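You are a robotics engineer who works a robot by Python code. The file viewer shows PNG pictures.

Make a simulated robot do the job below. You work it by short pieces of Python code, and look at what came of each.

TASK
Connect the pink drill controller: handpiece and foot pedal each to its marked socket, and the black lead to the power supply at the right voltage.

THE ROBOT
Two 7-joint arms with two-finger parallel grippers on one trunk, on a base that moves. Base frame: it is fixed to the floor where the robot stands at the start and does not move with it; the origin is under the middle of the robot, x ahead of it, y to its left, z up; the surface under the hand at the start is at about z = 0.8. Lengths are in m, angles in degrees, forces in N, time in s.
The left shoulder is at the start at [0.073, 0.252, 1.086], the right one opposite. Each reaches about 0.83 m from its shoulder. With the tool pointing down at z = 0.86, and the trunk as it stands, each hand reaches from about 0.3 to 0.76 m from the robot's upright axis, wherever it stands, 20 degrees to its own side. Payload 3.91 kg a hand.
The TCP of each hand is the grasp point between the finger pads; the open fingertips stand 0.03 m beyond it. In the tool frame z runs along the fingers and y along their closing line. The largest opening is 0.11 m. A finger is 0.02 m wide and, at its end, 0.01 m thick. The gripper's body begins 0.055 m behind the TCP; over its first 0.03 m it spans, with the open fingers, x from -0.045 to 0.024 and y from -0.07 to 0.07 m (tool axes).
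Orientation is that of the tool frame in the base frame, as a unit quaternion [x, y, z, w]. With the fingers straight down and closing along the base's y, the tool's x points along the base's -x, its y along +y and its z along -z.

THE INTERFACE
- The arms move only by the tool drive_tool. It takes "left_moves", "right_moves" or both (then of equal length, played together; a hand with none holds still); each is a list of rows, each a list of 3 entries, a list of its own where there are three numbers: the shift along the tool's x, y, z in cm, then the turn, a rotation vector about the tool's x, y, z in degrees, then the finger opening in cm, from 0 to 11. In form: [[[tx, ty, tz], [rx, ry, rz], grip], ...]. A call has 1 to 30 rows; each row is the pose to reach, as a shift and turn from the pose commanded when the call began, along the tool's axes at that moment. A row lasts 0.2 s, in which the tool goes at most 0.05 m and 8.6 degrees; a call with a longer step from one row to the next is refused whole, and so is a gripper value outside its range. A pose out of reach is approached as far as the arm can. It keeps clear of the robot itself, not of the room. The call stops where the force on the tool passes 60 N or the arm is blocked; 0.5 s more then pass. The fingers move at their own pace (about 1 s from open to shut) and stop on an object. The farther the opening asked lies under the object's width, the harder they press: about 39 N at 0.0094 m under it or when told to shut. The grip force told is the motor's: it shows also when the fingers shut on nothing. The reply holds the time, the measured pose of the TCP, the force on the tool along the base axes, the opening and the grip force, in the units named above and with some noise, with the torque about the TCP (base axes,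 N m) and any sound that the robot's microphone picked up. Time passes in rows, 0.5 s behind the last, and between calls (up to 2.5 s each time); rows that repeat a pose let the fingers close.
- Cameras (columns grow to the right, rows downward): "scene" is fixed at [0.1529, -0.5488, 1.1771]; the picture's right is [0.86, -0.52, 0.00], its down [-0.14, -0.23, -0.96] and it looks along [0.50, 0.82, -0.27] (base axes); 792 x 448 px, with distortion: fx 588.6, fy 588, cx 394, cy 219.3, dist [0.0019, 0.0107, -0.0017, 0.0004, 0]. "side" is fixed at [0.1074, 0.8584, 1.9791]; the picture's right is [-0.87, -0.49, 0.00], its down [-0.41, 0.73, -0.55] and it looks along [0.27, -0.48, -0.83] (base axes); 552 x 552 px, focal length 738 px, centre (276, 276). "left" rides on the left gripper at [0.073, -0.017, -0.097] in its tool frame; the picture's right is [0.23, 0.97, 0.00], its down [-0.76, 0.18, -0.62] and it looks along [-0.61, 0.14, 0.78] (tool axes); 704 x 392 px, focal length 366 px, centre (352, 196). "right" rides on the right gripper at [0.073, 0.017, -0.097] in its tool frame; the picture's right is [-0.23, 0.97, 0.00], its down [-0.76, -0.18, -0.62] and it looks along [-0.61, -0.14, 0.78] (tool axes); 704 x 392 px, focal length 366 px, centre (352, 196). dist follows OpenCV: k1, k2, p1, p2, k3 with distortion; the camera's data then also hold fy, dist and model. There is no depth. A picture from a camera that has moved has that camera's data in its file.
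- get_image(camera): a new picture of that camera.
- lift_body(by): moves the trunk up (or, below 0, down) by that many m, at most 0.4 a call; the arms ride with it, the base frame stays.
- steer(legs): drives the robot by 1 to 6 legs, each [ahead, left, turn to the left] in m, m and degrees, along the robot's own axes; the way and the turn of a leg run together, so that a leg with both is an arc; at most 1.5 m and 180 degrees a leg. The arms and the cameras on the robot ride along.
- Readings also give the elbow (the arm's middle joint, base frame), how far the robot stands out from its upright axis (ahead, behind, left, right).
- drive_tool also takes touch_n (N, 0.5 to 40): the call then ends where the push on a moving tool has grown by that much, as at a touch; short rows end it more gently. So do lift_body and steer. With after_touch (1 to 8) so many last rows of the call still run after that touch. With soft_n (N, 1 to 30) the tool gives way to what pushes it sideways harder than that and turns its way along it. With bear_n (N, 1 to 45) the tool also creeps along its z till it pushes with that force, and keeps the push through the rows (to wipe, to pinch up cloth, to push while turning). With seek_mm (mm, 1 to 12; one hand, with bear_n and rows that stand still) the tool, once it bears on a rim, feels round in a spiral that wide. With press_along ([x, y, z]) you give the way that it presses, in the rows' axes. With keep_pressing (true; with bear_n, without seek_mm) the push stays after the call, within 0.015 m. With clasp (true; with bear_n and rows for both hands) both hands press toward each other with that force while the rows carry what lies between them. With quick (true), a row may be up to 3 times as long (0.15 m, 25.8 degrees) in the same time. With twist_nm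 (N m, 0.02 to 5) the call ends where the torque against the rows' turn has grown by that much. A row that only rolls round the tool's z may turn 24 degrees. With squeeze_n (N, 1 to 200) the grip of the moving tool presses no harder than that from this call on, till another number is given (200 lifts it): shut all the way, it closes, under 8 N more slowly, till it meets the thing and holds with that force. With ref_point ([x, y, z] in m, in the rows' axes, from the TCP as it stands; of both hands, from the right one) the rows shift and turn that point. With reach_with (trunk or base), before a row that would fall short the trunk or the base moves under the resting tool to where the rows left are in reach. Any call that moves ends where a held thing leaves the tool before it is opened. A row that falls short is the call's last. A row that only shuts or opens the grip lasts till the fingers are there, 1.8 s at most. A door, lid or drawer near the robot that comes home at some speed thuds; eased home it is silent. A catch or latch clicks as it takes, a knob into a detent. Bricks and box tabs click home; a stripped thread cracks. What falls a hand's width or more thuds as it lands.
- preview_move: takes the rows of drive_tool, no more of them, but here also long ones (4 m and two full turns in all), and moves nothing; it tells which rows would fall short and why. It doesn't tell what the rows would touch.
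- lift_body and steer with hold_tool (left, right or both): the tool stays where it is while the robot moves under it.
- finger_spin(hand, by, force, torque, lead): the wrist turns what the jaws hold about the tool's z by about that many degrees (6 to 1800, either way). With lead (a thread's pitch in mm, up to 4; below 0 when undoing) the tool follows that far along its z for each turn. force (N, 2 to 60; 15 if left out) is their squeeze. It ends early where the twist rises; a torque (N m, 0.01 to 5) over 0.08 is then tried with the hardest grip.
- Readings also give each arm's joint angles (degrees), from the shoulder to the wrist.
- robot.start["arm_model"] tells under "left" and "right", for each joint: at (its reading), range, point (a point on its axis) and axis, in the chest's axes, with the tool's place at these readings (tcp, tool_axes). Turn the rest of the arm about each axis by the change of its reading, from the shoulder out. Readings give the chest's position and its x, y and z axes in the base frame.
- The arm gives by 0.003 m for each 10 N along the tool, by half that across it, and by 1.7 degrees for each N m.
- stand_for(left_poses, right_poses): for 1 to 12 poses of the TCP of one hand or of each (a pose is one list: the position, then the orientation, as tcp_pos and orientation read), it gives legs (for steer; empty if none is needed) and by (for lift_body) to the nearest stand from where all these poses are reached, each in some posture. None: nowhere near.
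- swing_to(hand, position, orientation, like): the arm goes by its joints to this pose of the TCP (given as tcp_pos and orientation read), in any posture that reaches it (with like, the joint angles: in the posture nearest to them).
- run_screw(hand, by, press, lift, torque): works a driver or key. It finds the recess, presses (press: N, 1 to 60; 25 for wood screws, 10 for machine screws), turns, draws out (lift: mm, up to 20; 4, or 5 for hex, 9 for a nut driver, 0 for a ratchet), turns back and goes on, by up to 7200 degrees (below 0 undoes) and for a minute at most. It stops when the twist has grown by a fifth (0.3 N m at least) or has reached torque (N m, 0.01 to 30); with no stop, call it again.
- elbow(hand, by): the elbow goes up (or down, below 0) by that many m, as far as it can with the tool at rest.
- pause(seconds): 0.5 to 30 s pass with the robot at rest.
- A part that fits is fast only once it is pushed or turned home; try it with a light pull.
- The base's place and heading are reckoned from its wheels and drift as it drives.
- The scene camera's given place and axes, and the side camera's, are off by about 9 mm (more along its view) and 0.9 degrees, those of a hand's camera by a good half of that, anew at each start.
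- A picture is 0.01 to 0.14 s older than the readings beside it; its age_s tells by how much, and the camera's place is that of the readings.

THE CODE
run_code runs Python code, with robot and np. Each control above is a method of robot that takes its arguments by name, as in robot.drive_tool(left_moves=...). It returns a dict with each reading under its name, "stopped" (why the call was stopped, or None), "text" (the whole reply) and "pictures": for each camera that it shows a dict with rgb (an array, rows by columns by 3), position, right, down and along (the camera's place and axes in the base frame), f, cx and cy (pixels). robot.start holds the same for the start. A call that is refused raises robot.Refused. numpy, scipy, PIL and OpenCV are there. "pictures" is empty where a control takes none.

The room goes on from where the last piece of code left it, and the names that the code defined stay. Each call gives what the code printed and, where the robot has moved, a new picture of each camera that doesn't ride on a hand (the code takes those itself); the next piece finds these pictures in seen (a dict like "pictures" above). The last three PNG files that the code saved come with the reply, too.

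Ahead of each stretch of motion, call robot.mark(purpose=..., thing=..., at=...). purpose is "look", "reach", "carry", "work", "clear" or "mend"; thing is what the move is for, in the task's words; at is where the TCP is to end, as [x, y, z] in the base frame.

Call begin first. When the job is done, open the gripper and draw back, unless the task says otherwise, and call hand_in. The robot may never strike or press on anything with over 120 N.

Request:
begin()

```text
The code runs in /workdir/runs/start0.
time: 0.0
left_tcp_pos: [0.2964, 0.4384, 1.0982]
left_orientation: [0.0, 1.0, -0.001, 0.0]
left_force: [0.3, -0.3, 0.4]
left_wrist_torque: [0.01, 0.02, -0.03]
left_opening: 0.1099
left_grip_force: 0.1
left_joint angles: [63.0, 121.1, -10.0, 124.2, 126.1, -95.0, 24.1]
left_elbow: [0.0089, 0.538, 1.2453]
right_tcp_pos: [0.425, 0.074, 1.1683]
right_orientation: [0.0, 1.0, 0.001, 0.001]
right_force: [-0.1, -0.6, -0.5]
right_wrist_torque: [0.0, -0.05, -0.01]
right_opening: 0.1101
right_grip_force: 0.1
right_joint angles: [142.7, -4.6, -67.4, 72.6, -73.5, 115.2, -94.7]
right_elbow: [0.3755, -0.1975, 1.2189]
trunk travel left (down, up): [-0.35, 0.164]
robot x, y, heading: [0.0026, 0.0023, -0.2]
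stands out: [0.476, 0.306, 0.618, 0.311]
chest position: [0.0556, -0.0002, 1.0958]
chest axes: [[0.8595, 0.0, -0.5112], [0.0, 1.0, 0.0], [0.5112, 0.0, 0.8595]]
at 0 s; pictures: scene, side
```

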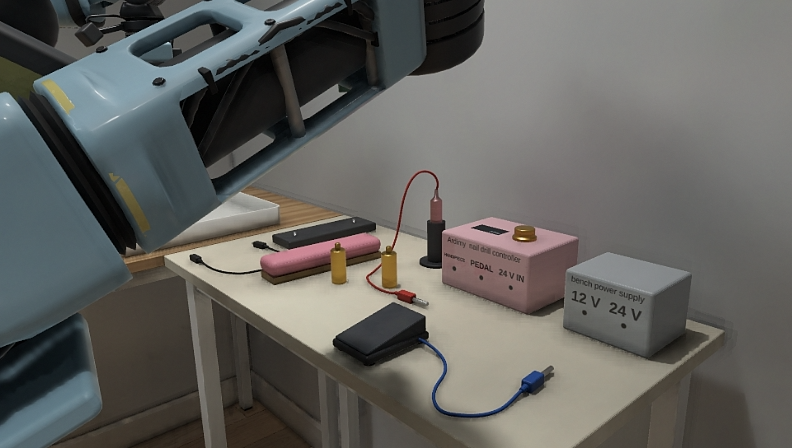

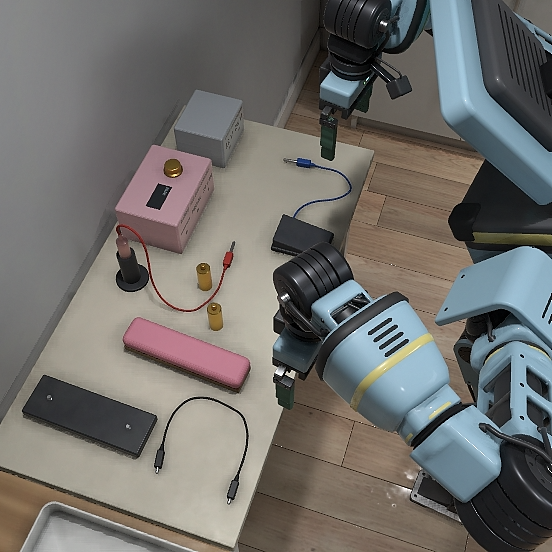

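```python
import numpy as np, cv2
from PIL import Image
print({k:v for k,v in robot.start.items() if k not in('pictures','text')})
P={}
for c in ['scene','side','left','right']:
    r=robot.get_image(camera=c)
    p=r['pictures'][c]; P[c]=p
    print(c,{k:v for k,v in p.items() if k!='rgb'})
def save(p,name,box=None,s=2):
    im=Image.fromarray(p['rgb'])
    if box: im=im.crop(box)
    im=im.resize((int(im.width*s),int(im.height*s)),Image.LANCZOS); im.save(name)
save(P['left'],'l.png',s=2);save(P['right'],'r.png',s=2);save(P['scene'],'s.png',(150,150,750,448),s=2.6)
```

```text
{'stopped': None, 'time': 0.0, 'left_tcp_pos': [0.2964, 0.4384, 1.0982], 'left_orientation': [0.0, 1.0, -0.001, 0.0], 'left_force': [0.3, -0.3, 0.4], 'left_wrist_torque': [0.01, 0.02, -0.03], 'left_opening': 0.1099, 'left_grip_force': 0.1, 'left_joint angles': [63.0, 121.1, -10.0, 124.2, 126.1, -95.0, 24.1], 'left_elbow': [0.0089, 0.538, 1.2453], 'right_tcp_pos': [0.425, 0.074, 1.1683], 'right_orientation': [0.0, 1.0, 0.001, 0.001], 'right_force': [-0.1, -0.6, -0.5], 'right_wrist_torque': [0.0, -0.05, -0.01], 'right_opening': 0.1101, 'right_grip_force': 0.1, 'right_joint angles': [142.7, -4.6, -67.4, 72.6, -73.5, 115.2, -94.7], 'right_elbow': [0.3755, -0.1975, 1.2189], 'trunk travel left (down, up)': [-0.35, 0.164], 'robot x, y, heading': [0.0026, 0.0023, -0.2], 'stands out': [0.476, 0.306, 0.618, 0.311], 'chest position': [0.0556, -0.0002, 1.0958], 'chest axes': [[0.8595, 0.0, -0.5112], [0.0, 1.0, 0.0], [0.5112, 0.0, 0.8595]], 'arm_model': {'left': {'at': [63.05, 121.13, -9.98, 124.17, 126.09, -94.96, 24.08], 'range': [[-66.0, 170.0], [-23.0, 147.0], [-147.0, 147.0], [2.0, 144.0], [-164.0, 164.0], [-115.0, 115.0], [-172.0, 172.0]], 'point': [[0.02, 0.182, 0.0], [0.02, 0.252, 0.0], [-0.026, 0.3375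, 0.0234], [-0.116, 0.5396, 0.1023], [-0.0452, 0.5223, 0.1748], [0.1089, 0.4374, 0.2874], [0.137, 0.4374, 0.2401]], 'axis': [[0.0, -1.0, 0.0], [0.4533, 0.0, 0.8914], [0.4608, -0.856, -0.2343], [0.6729, 0.5092, -0.5365], [-0.7375, 0.4066, -0.5391], [-0.3508, -0.9129, -0.2086], [-0.5111, 0.0, 0.8595]], 'slides': [False, False, False, False, False, False, False], 'tcp': [0.206, 0.4374, 0.1241], 'tool_axes': [[-0.8595, 0.0002, -0.5111], [0.0002, 1.0, 0.0001], [0.5111, 0.0, -0.8595]]}, 'right': {'at': [142.75, -4.62, -67.4, 72.56, -73.5, 115.16, -94.7], 'range': [[-66.0, 170.0], [-23.0, 147.0], [-147.0, 147.0], [2.0, 144.0], [-164.0, 164.0], [-115.0, 115.0], [-172.0, 172.0]], 'point': [[0.02, -0.182, 0.0], [0.02, -0.252, 0.0], [0.0802, -0.244, 0.0792], [0.2103, -0.1976, 0.2692], [0.2156, -0.1149, 0.33], [0.1834, 0.0736, 0.4143], [0.2115, 0.0736, 0.367]], 'axis': [[0.0, -1.0, 0.0], [0.796, 0.0, -0.6053], [0.6033, 0.0806, 0.7934], [-0.7161, -0.383, 0.5835], [-0.154, 0.9021, 0.4032], [-0.8562, 0.0819, -0.5102], [0.5119, 0.0, -0.8591]], 'slides': [False, False, False, False, False, False, False], 'tcp': [0.2807, 0.0736, 0.251], 'tool_axes': [[-0.8591, -0.0001, -0.5119], [0.0, 1.0, 0.0], [0.5119, 0.0, -0.8591]]}}}
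scene {'position': array([ 0.1529, -0.5488,  1.1771]), 'right': array([ 0.8563, -0.5166,  0.    ]), 'down': array([-0.14  , -0.2321, -0.9626]), 'along': array([ 0.4972,  0.8242, -0.2711]), 'f': 588.6, 'cx': 394.0, 'cy': 219.3, 'fy': 588.0, 'dist': array([ 0.0019,  0.0107, -0.0017,  0.0004,  0.    ]), 'model': 'radial', 'age_s': 0.037}
side {'position': array([0.1074, 0.8584, 1.9791]), 'right': array([-0.8732, -0.4874,  0.    ]), 'down': array([-0.4056,  0.7266, -0.5545]), 'along': array([ 0.2703, -0.4842, -0.8322]), 'f': 737.6, 'cx': 276.0, 'cy': 276.0, 'age_s': 0.055}
left {'position': array([0.2234, 0.4201, 1.1952]), 'right': array([-2.251e-01,  9.743e-01, -4.000e-04]), 'down': array([0.7617, 0.1763, 0.6234]), 'along': array([ 0.6074,  0.14  , -0.782 ]), 'f': 365.6, 'cx': 352.0, 'cy': 196.0, 'age_s': 0.042}
right {'position': array([0.3532, 0.0895, 1.2648]), 'right': array([ 2.267e-01,  9.740e-01, -9.000e-04]), 'down': array([ 0.761 , -0.1765,  0.6242]), 'along': array([ 0.6079, -0.1422, -0.7812]), 'f': 365.6, 'cx': 352.0, 'cy': 196.0, 'age_s': 0.054}
at 0 s; pictures: l.png, r.png, s.png
```

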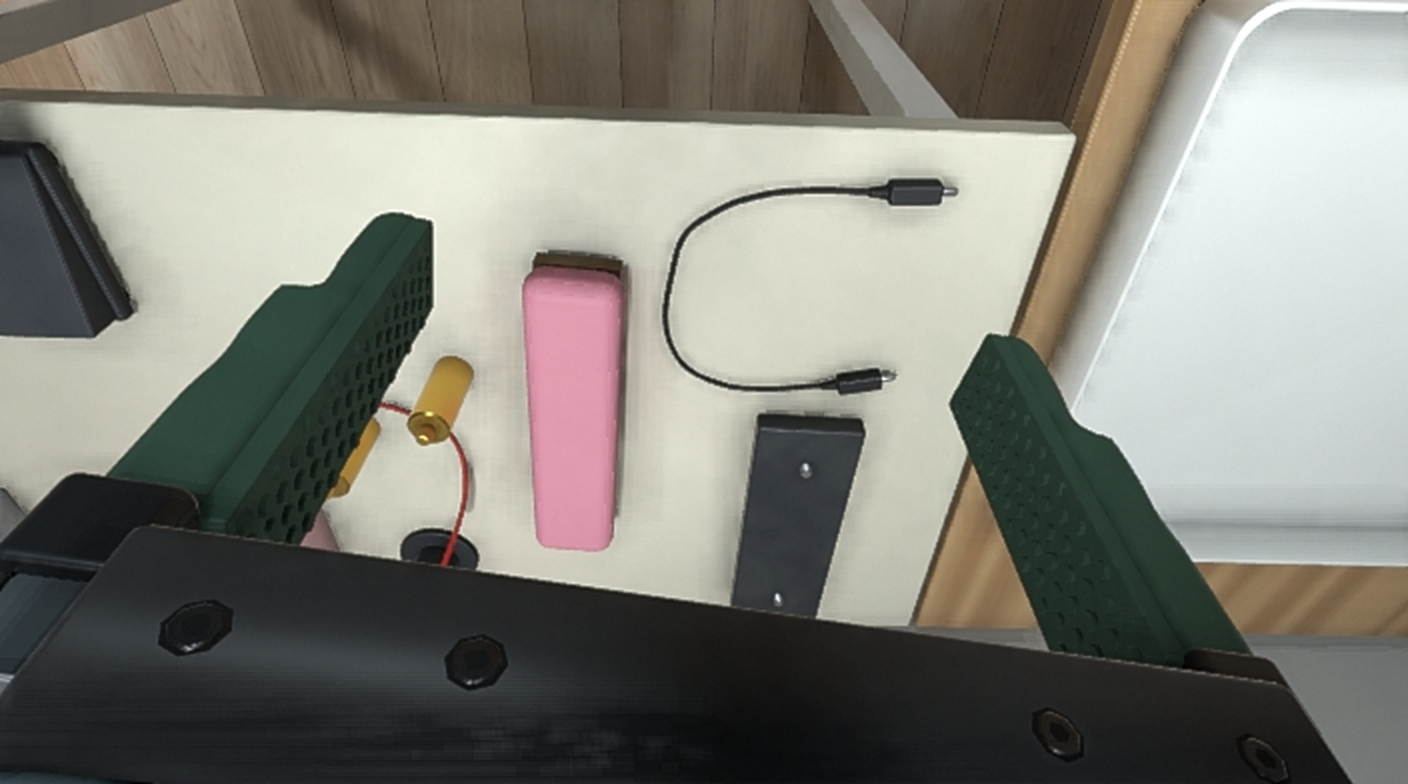

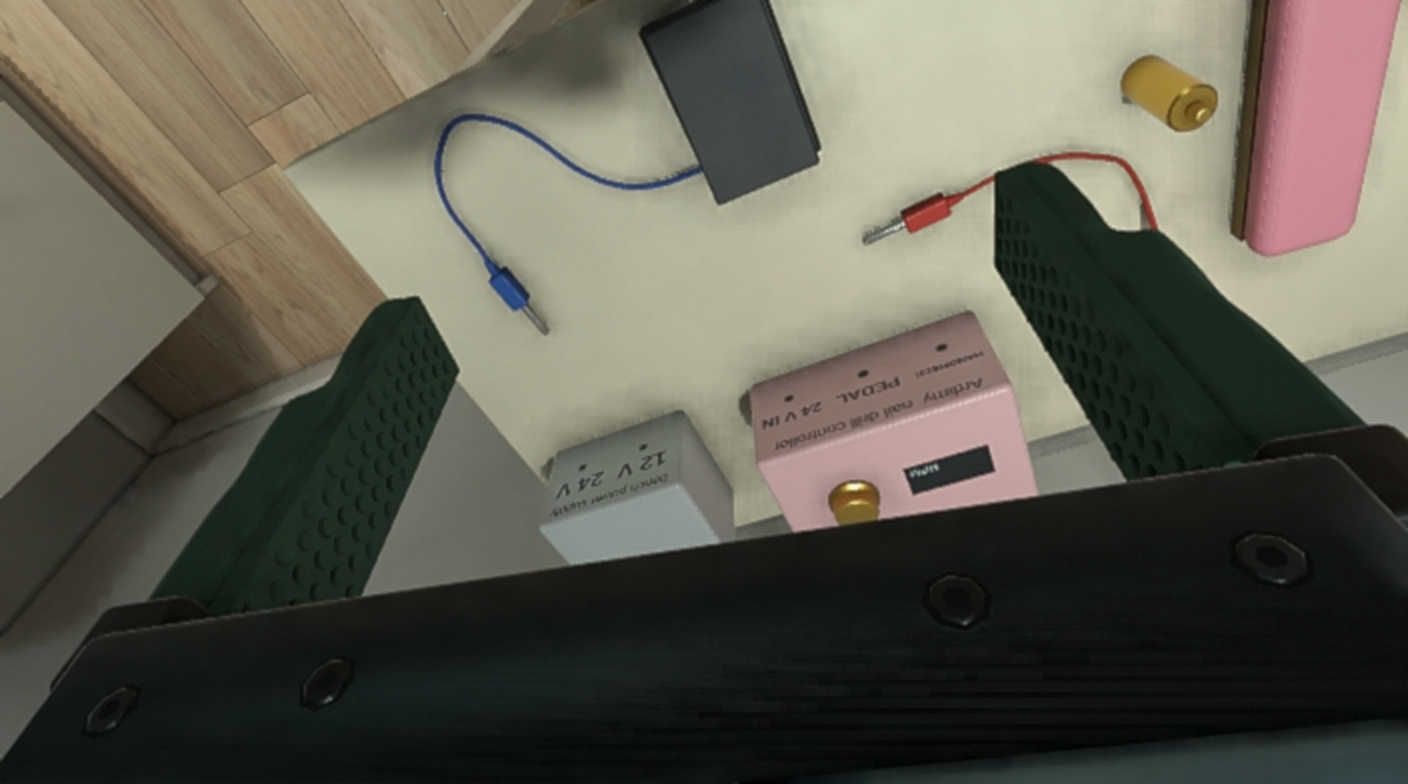

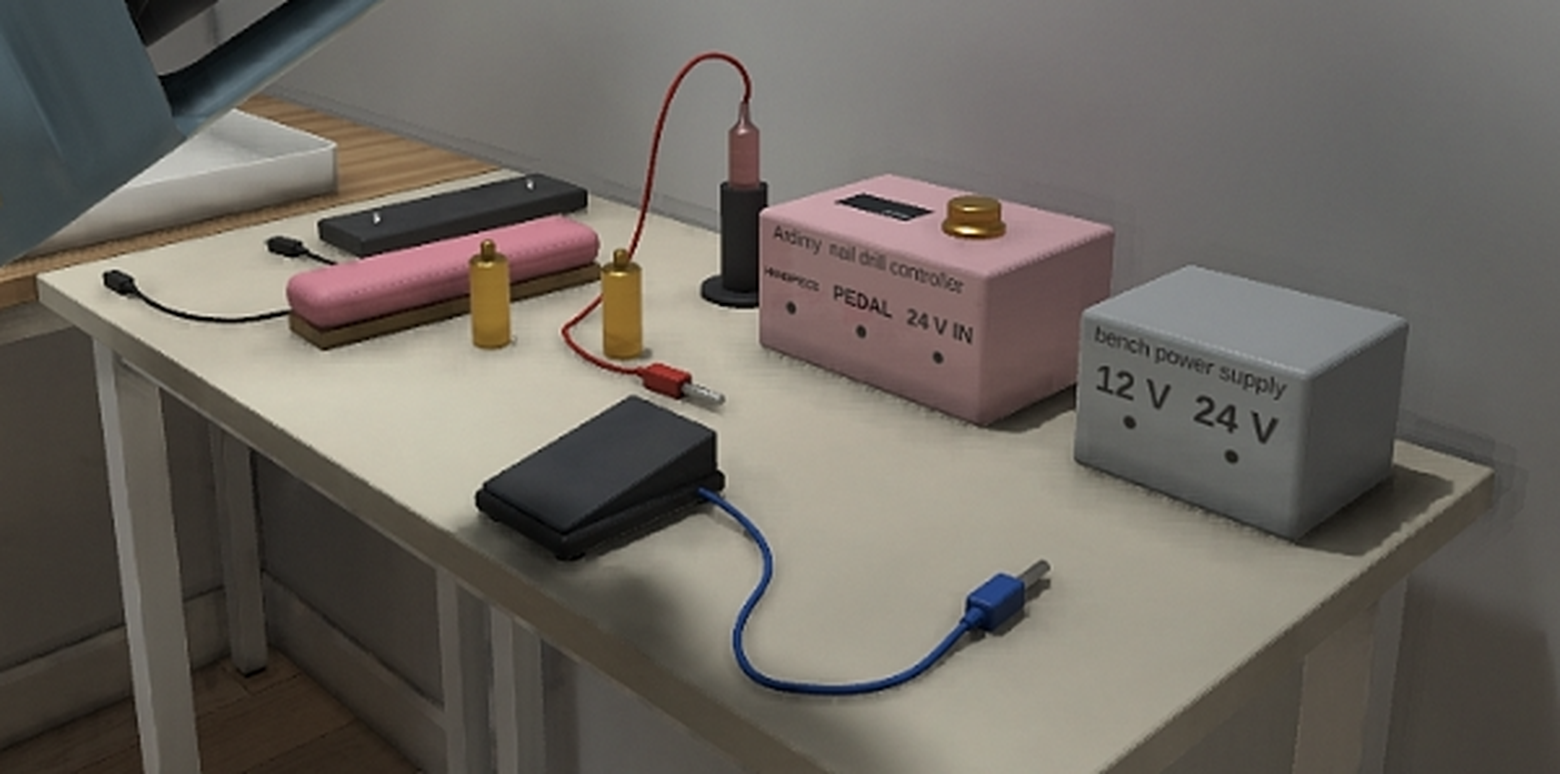

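```python
from scipy.spatial.transform import Rotation as Rot
from PIL import ImageDraw
np.set_printoptions(precision=4,suppress=True,linewidth=160)
def ray(p,u,v):
    if 'dist' in p:
        K=np.array([[p['f'],0,p['cx']],[0,p['fy'],p['cy']],[0,0,1]])
        x,y=cv2.undistortPoints(np.array([[[u,v]]],float),K,np.array(p['dist'],float))[0,0]
    else: x,y=(u-p['cx'])/p['f'],(v-p['cy'])/p['f']
    d=x*np.array(p['right'])+y*np.array(p['down'])+np.array(p['along'])
    return np.array(p['position']),d/np.linalg.norm(d)
def proj(p,X):
    X=np.asarray(X,float);d=X-np.array(p['position'])
    c=np.array([d@p['right'],d@p['down'],d@p['along']])
    x,y=c[0]/c[2],c[1]/c[2]
    if 'dist' in p:
        k1,k2,p1,p2,k3=p['dist'];r2=x*x+y*y;k=1+k1*r2+k2*r2*r2+k3*r2**3
        x,y=x*k+2*p1*x*y+p2*(r2+2*x*x),y*k+p1*(r2+2*y*y)+2*p2*x*y
    return np.array([p['cx']+p['f']*x,p['cy']+p.get('fy',p['f'])*y])
def onz(p,u,v,z):
    o,d=ray(p,u,v);return o+d*(z-o[2])/d[2]
def tri(obs):
    A=np.zeros((3,3));b=np.zeros(3)
    for p,u,v in obs:
        o,d=ray(p,u,v);M=np.eye(3)-np.outer(d,d);A+=M;b+=M@o
    X=np.linalg.solve(A,b)
    return X,[np.round(proj(p,X)-[u,v],1) for p,u,v in obs]
def zoom(p,box,s,name,step=10,marks=(),gain=1.0):
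    a=np.clip(p['rgb'].astype(float)*gain,0,255).astype(np.uint8)
    im=Image.fromarray(a).crop(box);im=im.resize((im.width*s,im.height*s),Image.BICUBIC)
    d=ImageDraw.Draw(im)
    for u in range((box[0]+step-1)//step*step,box[2],step):
        x=(u-box[0]+.5)*s;d.line([x,0,x,6],fill=(255,255,0));d.text((x+2,5),str(u),fill=(255,255,0))
    for v in range((box[1]+step-1)//step*step,box[3],step):
        y=(v-box[1]+.5)*s;d.line([0,y,6,y],fill=(255,255,0));d.text((7,y-5),str(v),fill=(255,255,0))
    for (u,v) in marks:
        x=(u-box[0]+.5)*s;y=(v-box[1]+.5)*s;d.line([x-5,y,x+5,y],fill=(0,255,0));d.line([x,y-5,x,y+5],fill=(0,255,0))
    im.save(name)
def avg(cam,n=6):
    ps=[robot.get_image(camera=cam)['pictures'][cam] for i in range(n)]
    p=dict(ps[-1]);p['rgb']=np.mean([q['rgb'].astype(float) for q in ps],0).round().astype(np.uint8)
    for k in ['position','right','down','along']: p[k]=np.mean([q[k] for q in ps],0)
    return p
for c in P: P[c]=avg(c)
P0=dict(P)
zoom(P['scene'],(430,200,700,365),6,'a.png',gain=1.3)
zoom(P['side'],(100,80,380,340),5,'b.png')
zoom(P['right'],(230,80,530,290),5,'c.png',gain=1.3)
```

```text
at 0 s; pictures: a.png, b.png, c.png
```

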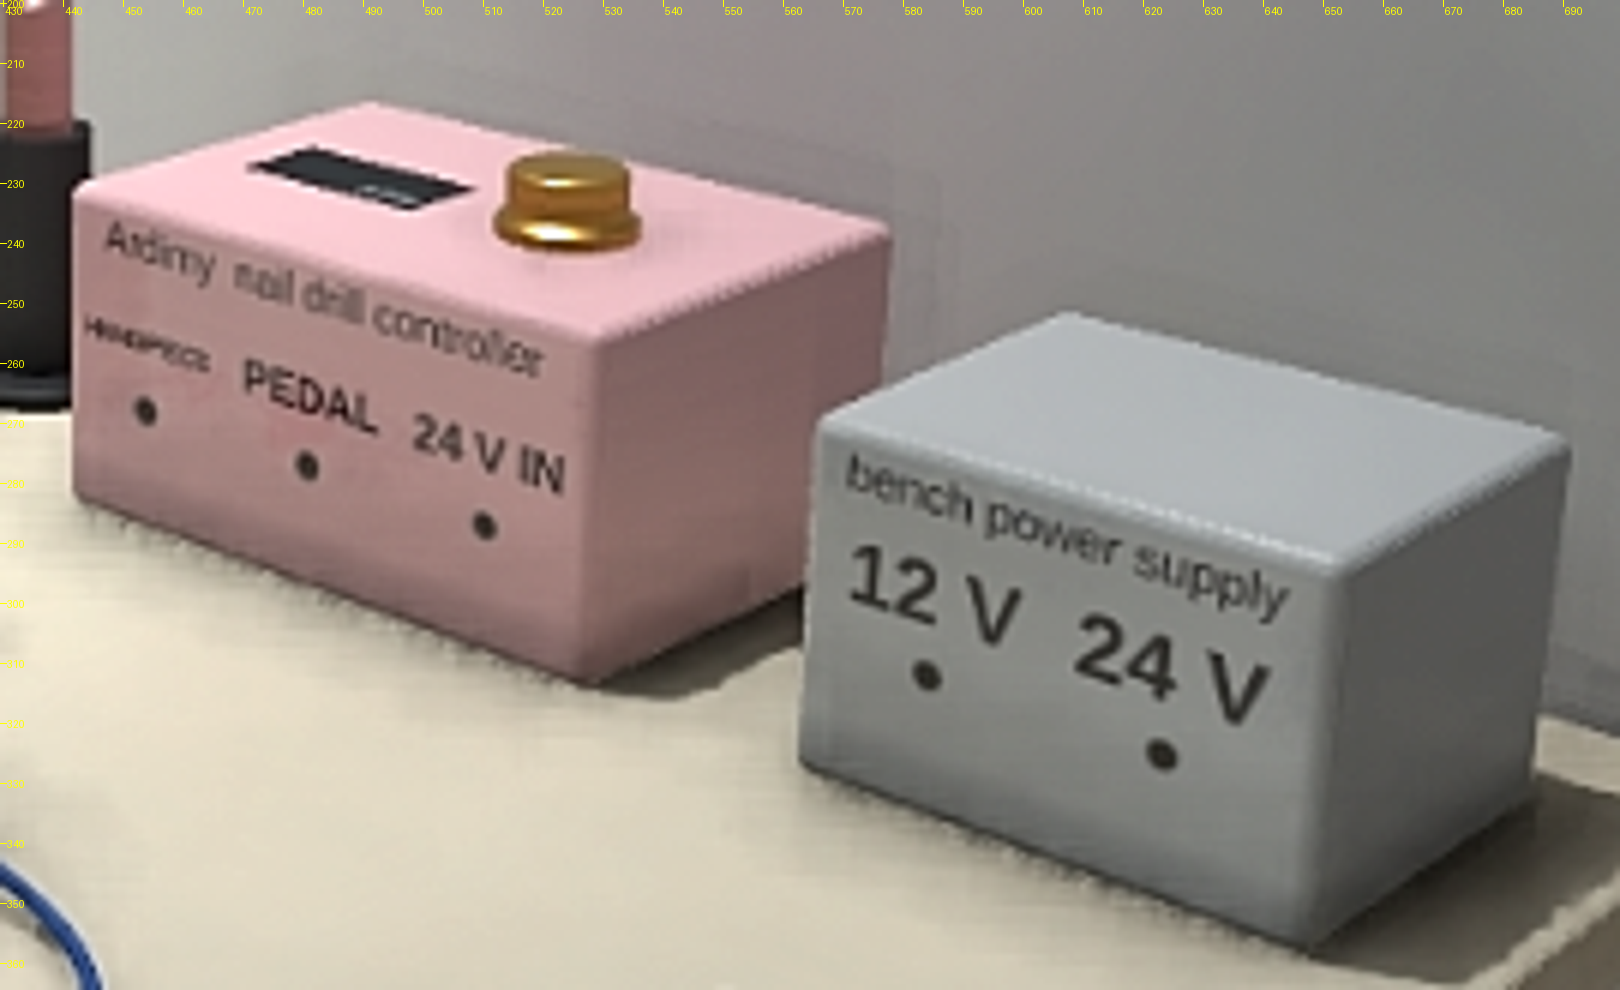

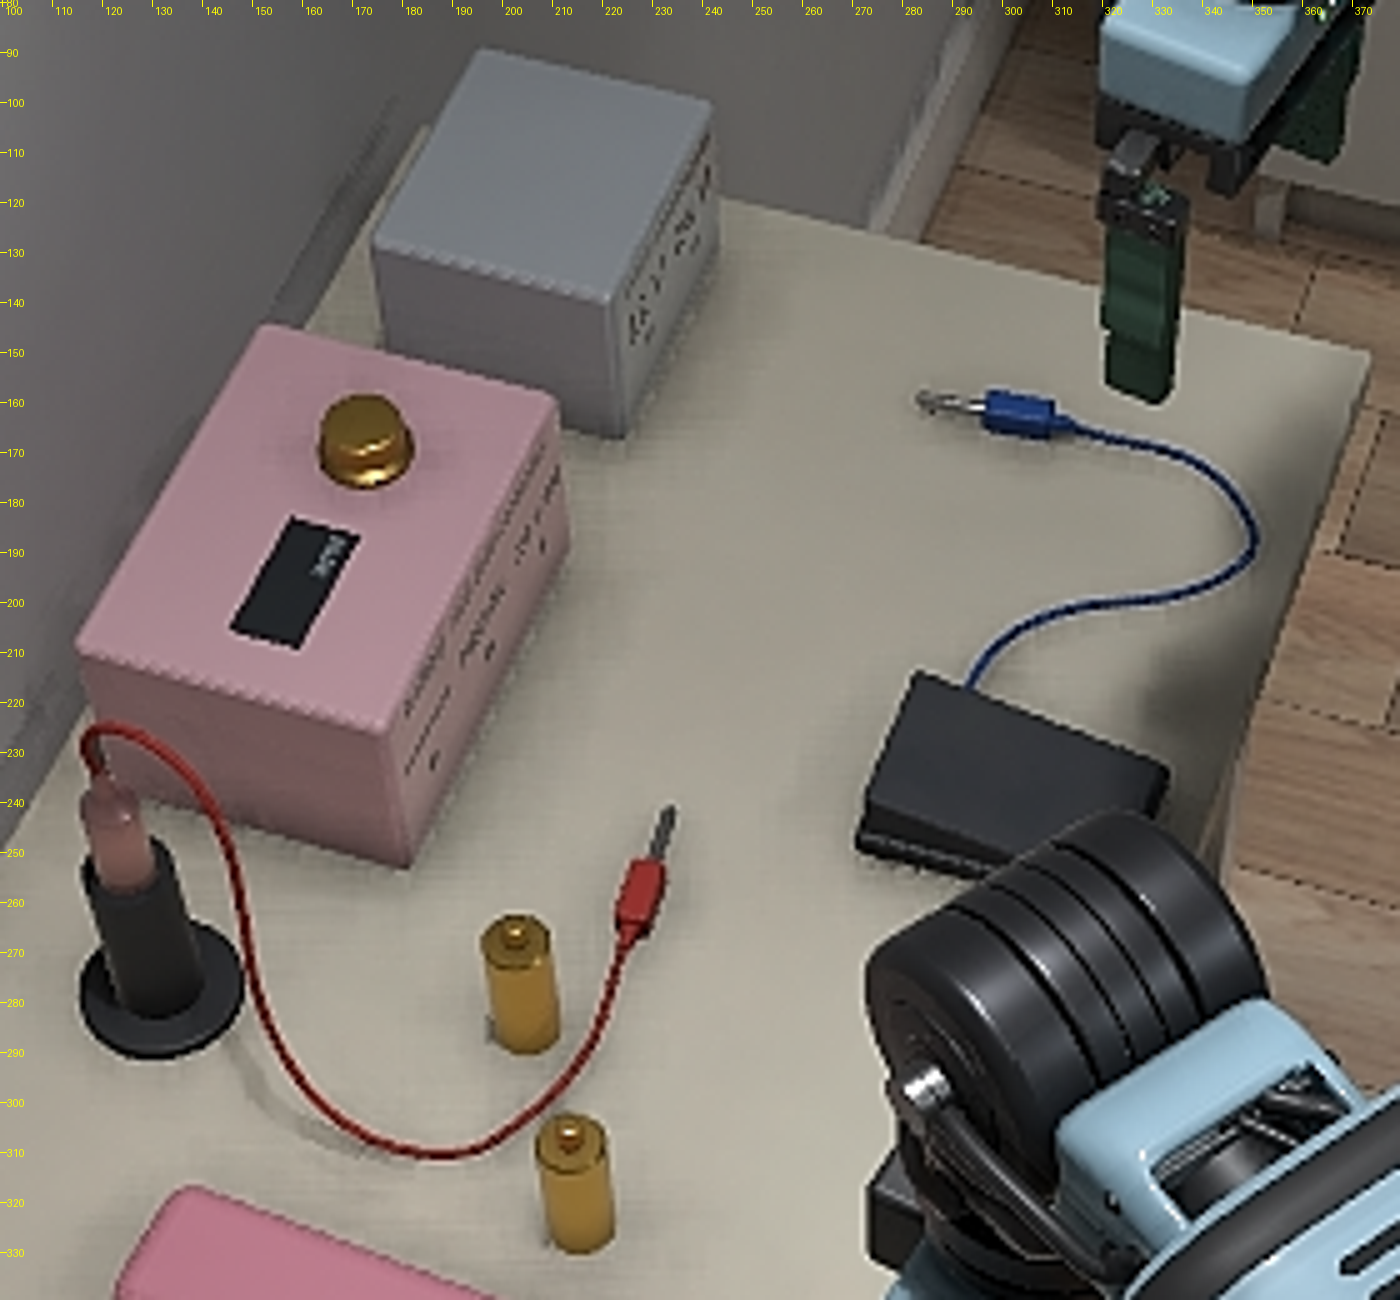

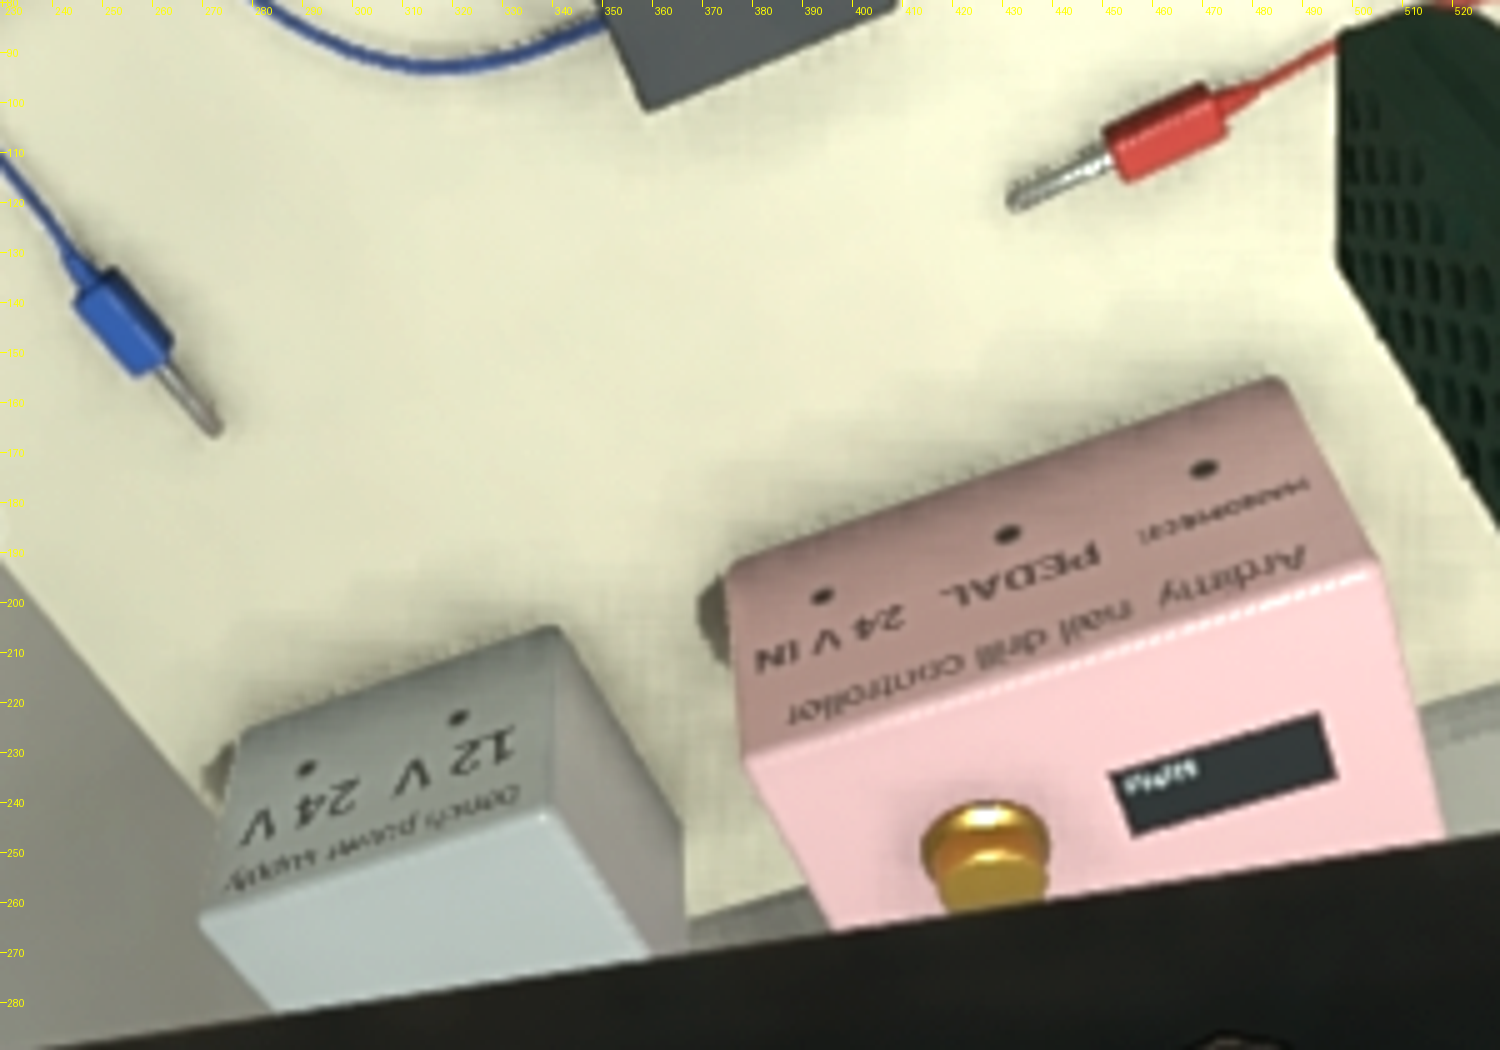

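```python
zoom(P['scene'],(160,200,450,330),5,'a.png',gain=1.3)
zoom(P['side'],(100,370,290,552),6,'b.png')
zoom(P['left'],(300,50,550,230),6,'c.png',gain=1.0)
```

```text
at 0 s; pictures: a.png, b.png, c.png
```

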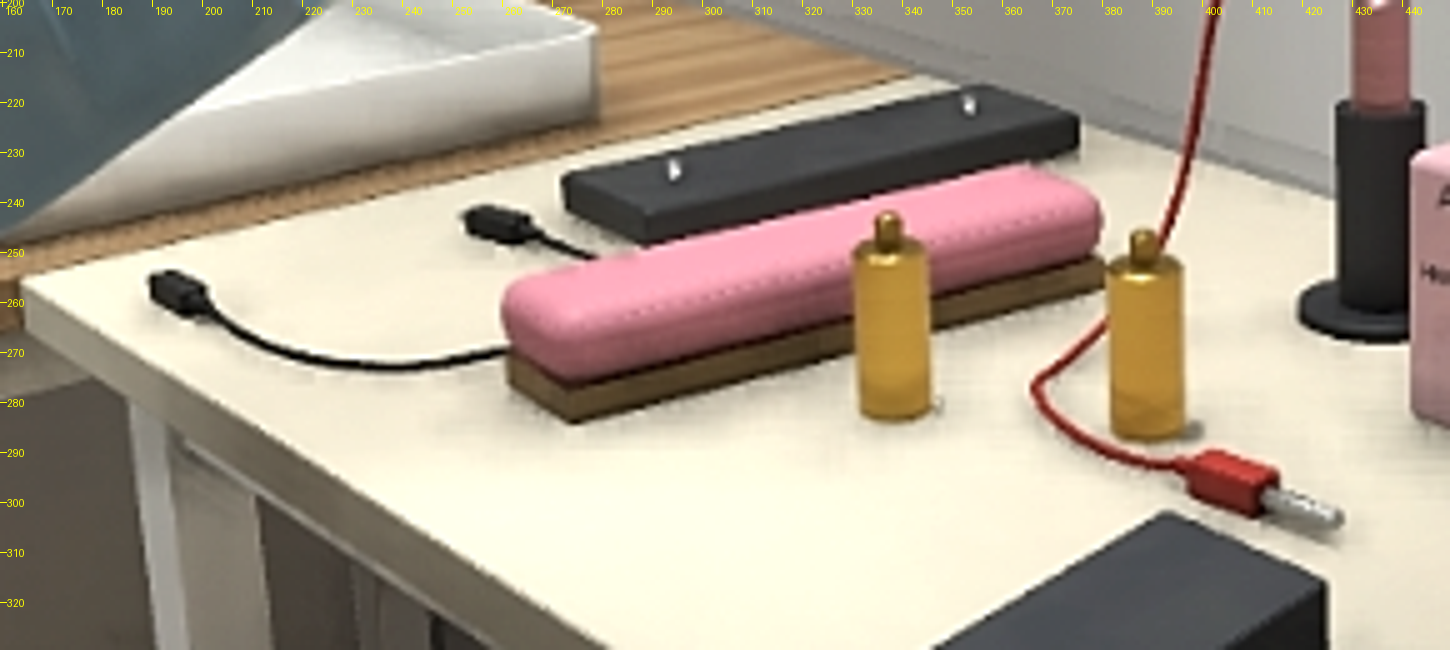

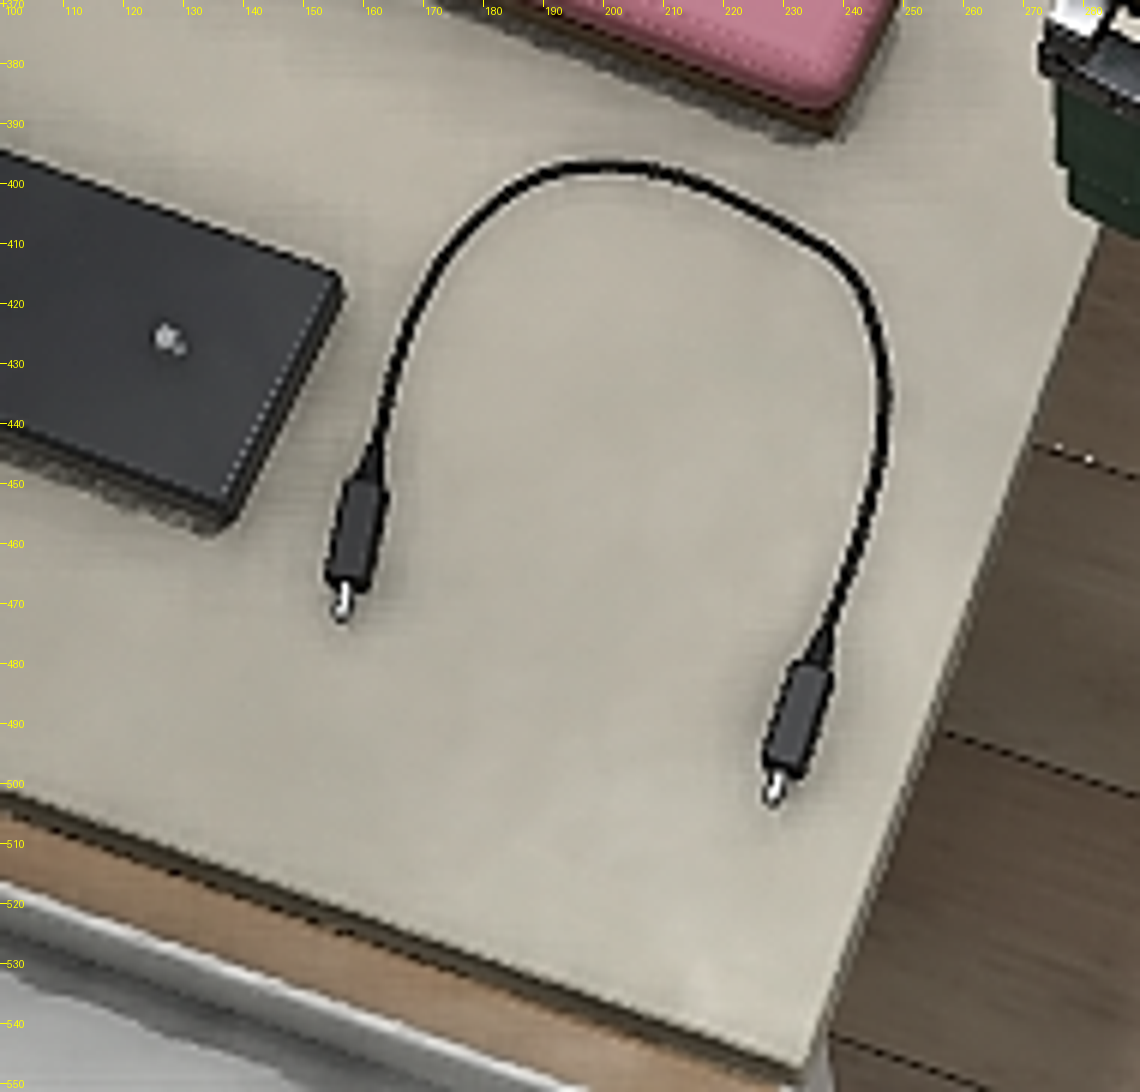

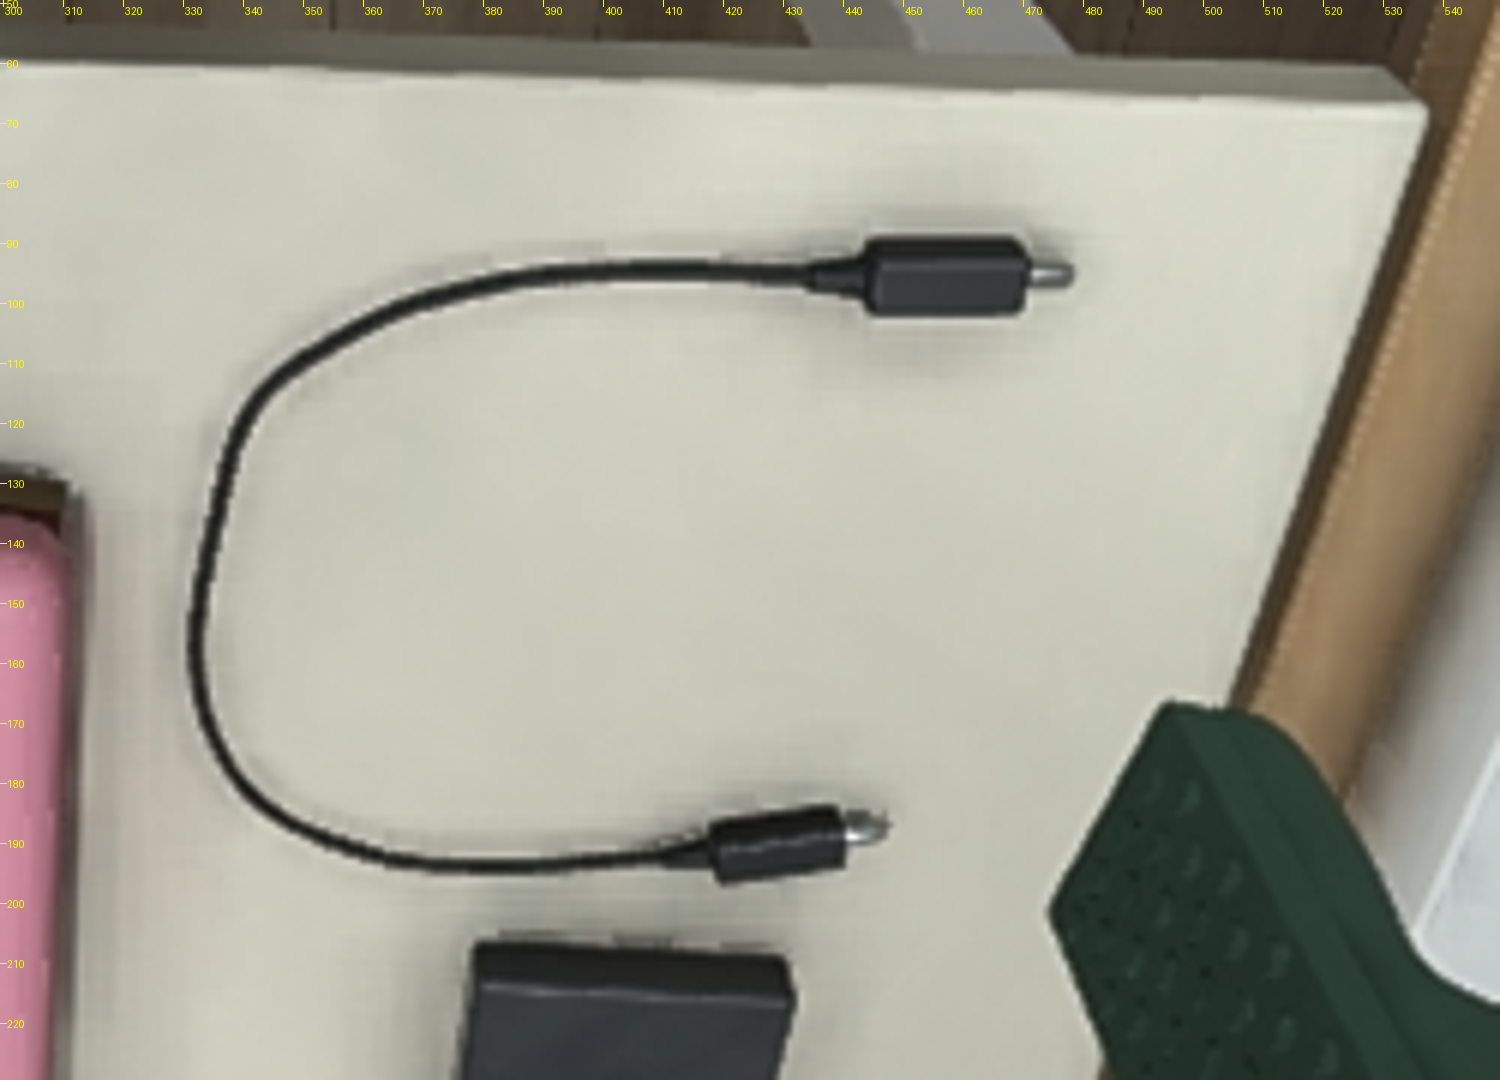

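```python
zoom(P['scene'],(320,280,580,430),6,'a.png',gain=1.3)
zoom(P['right'],(480,0,704,140),6,'b.png',gain=1.2)
zoom(P['left'],(0,30,270,300),5,'c.png',gain=1.0)
```

```text
at 0 s; pictures: a.png, b.png, c.png
```

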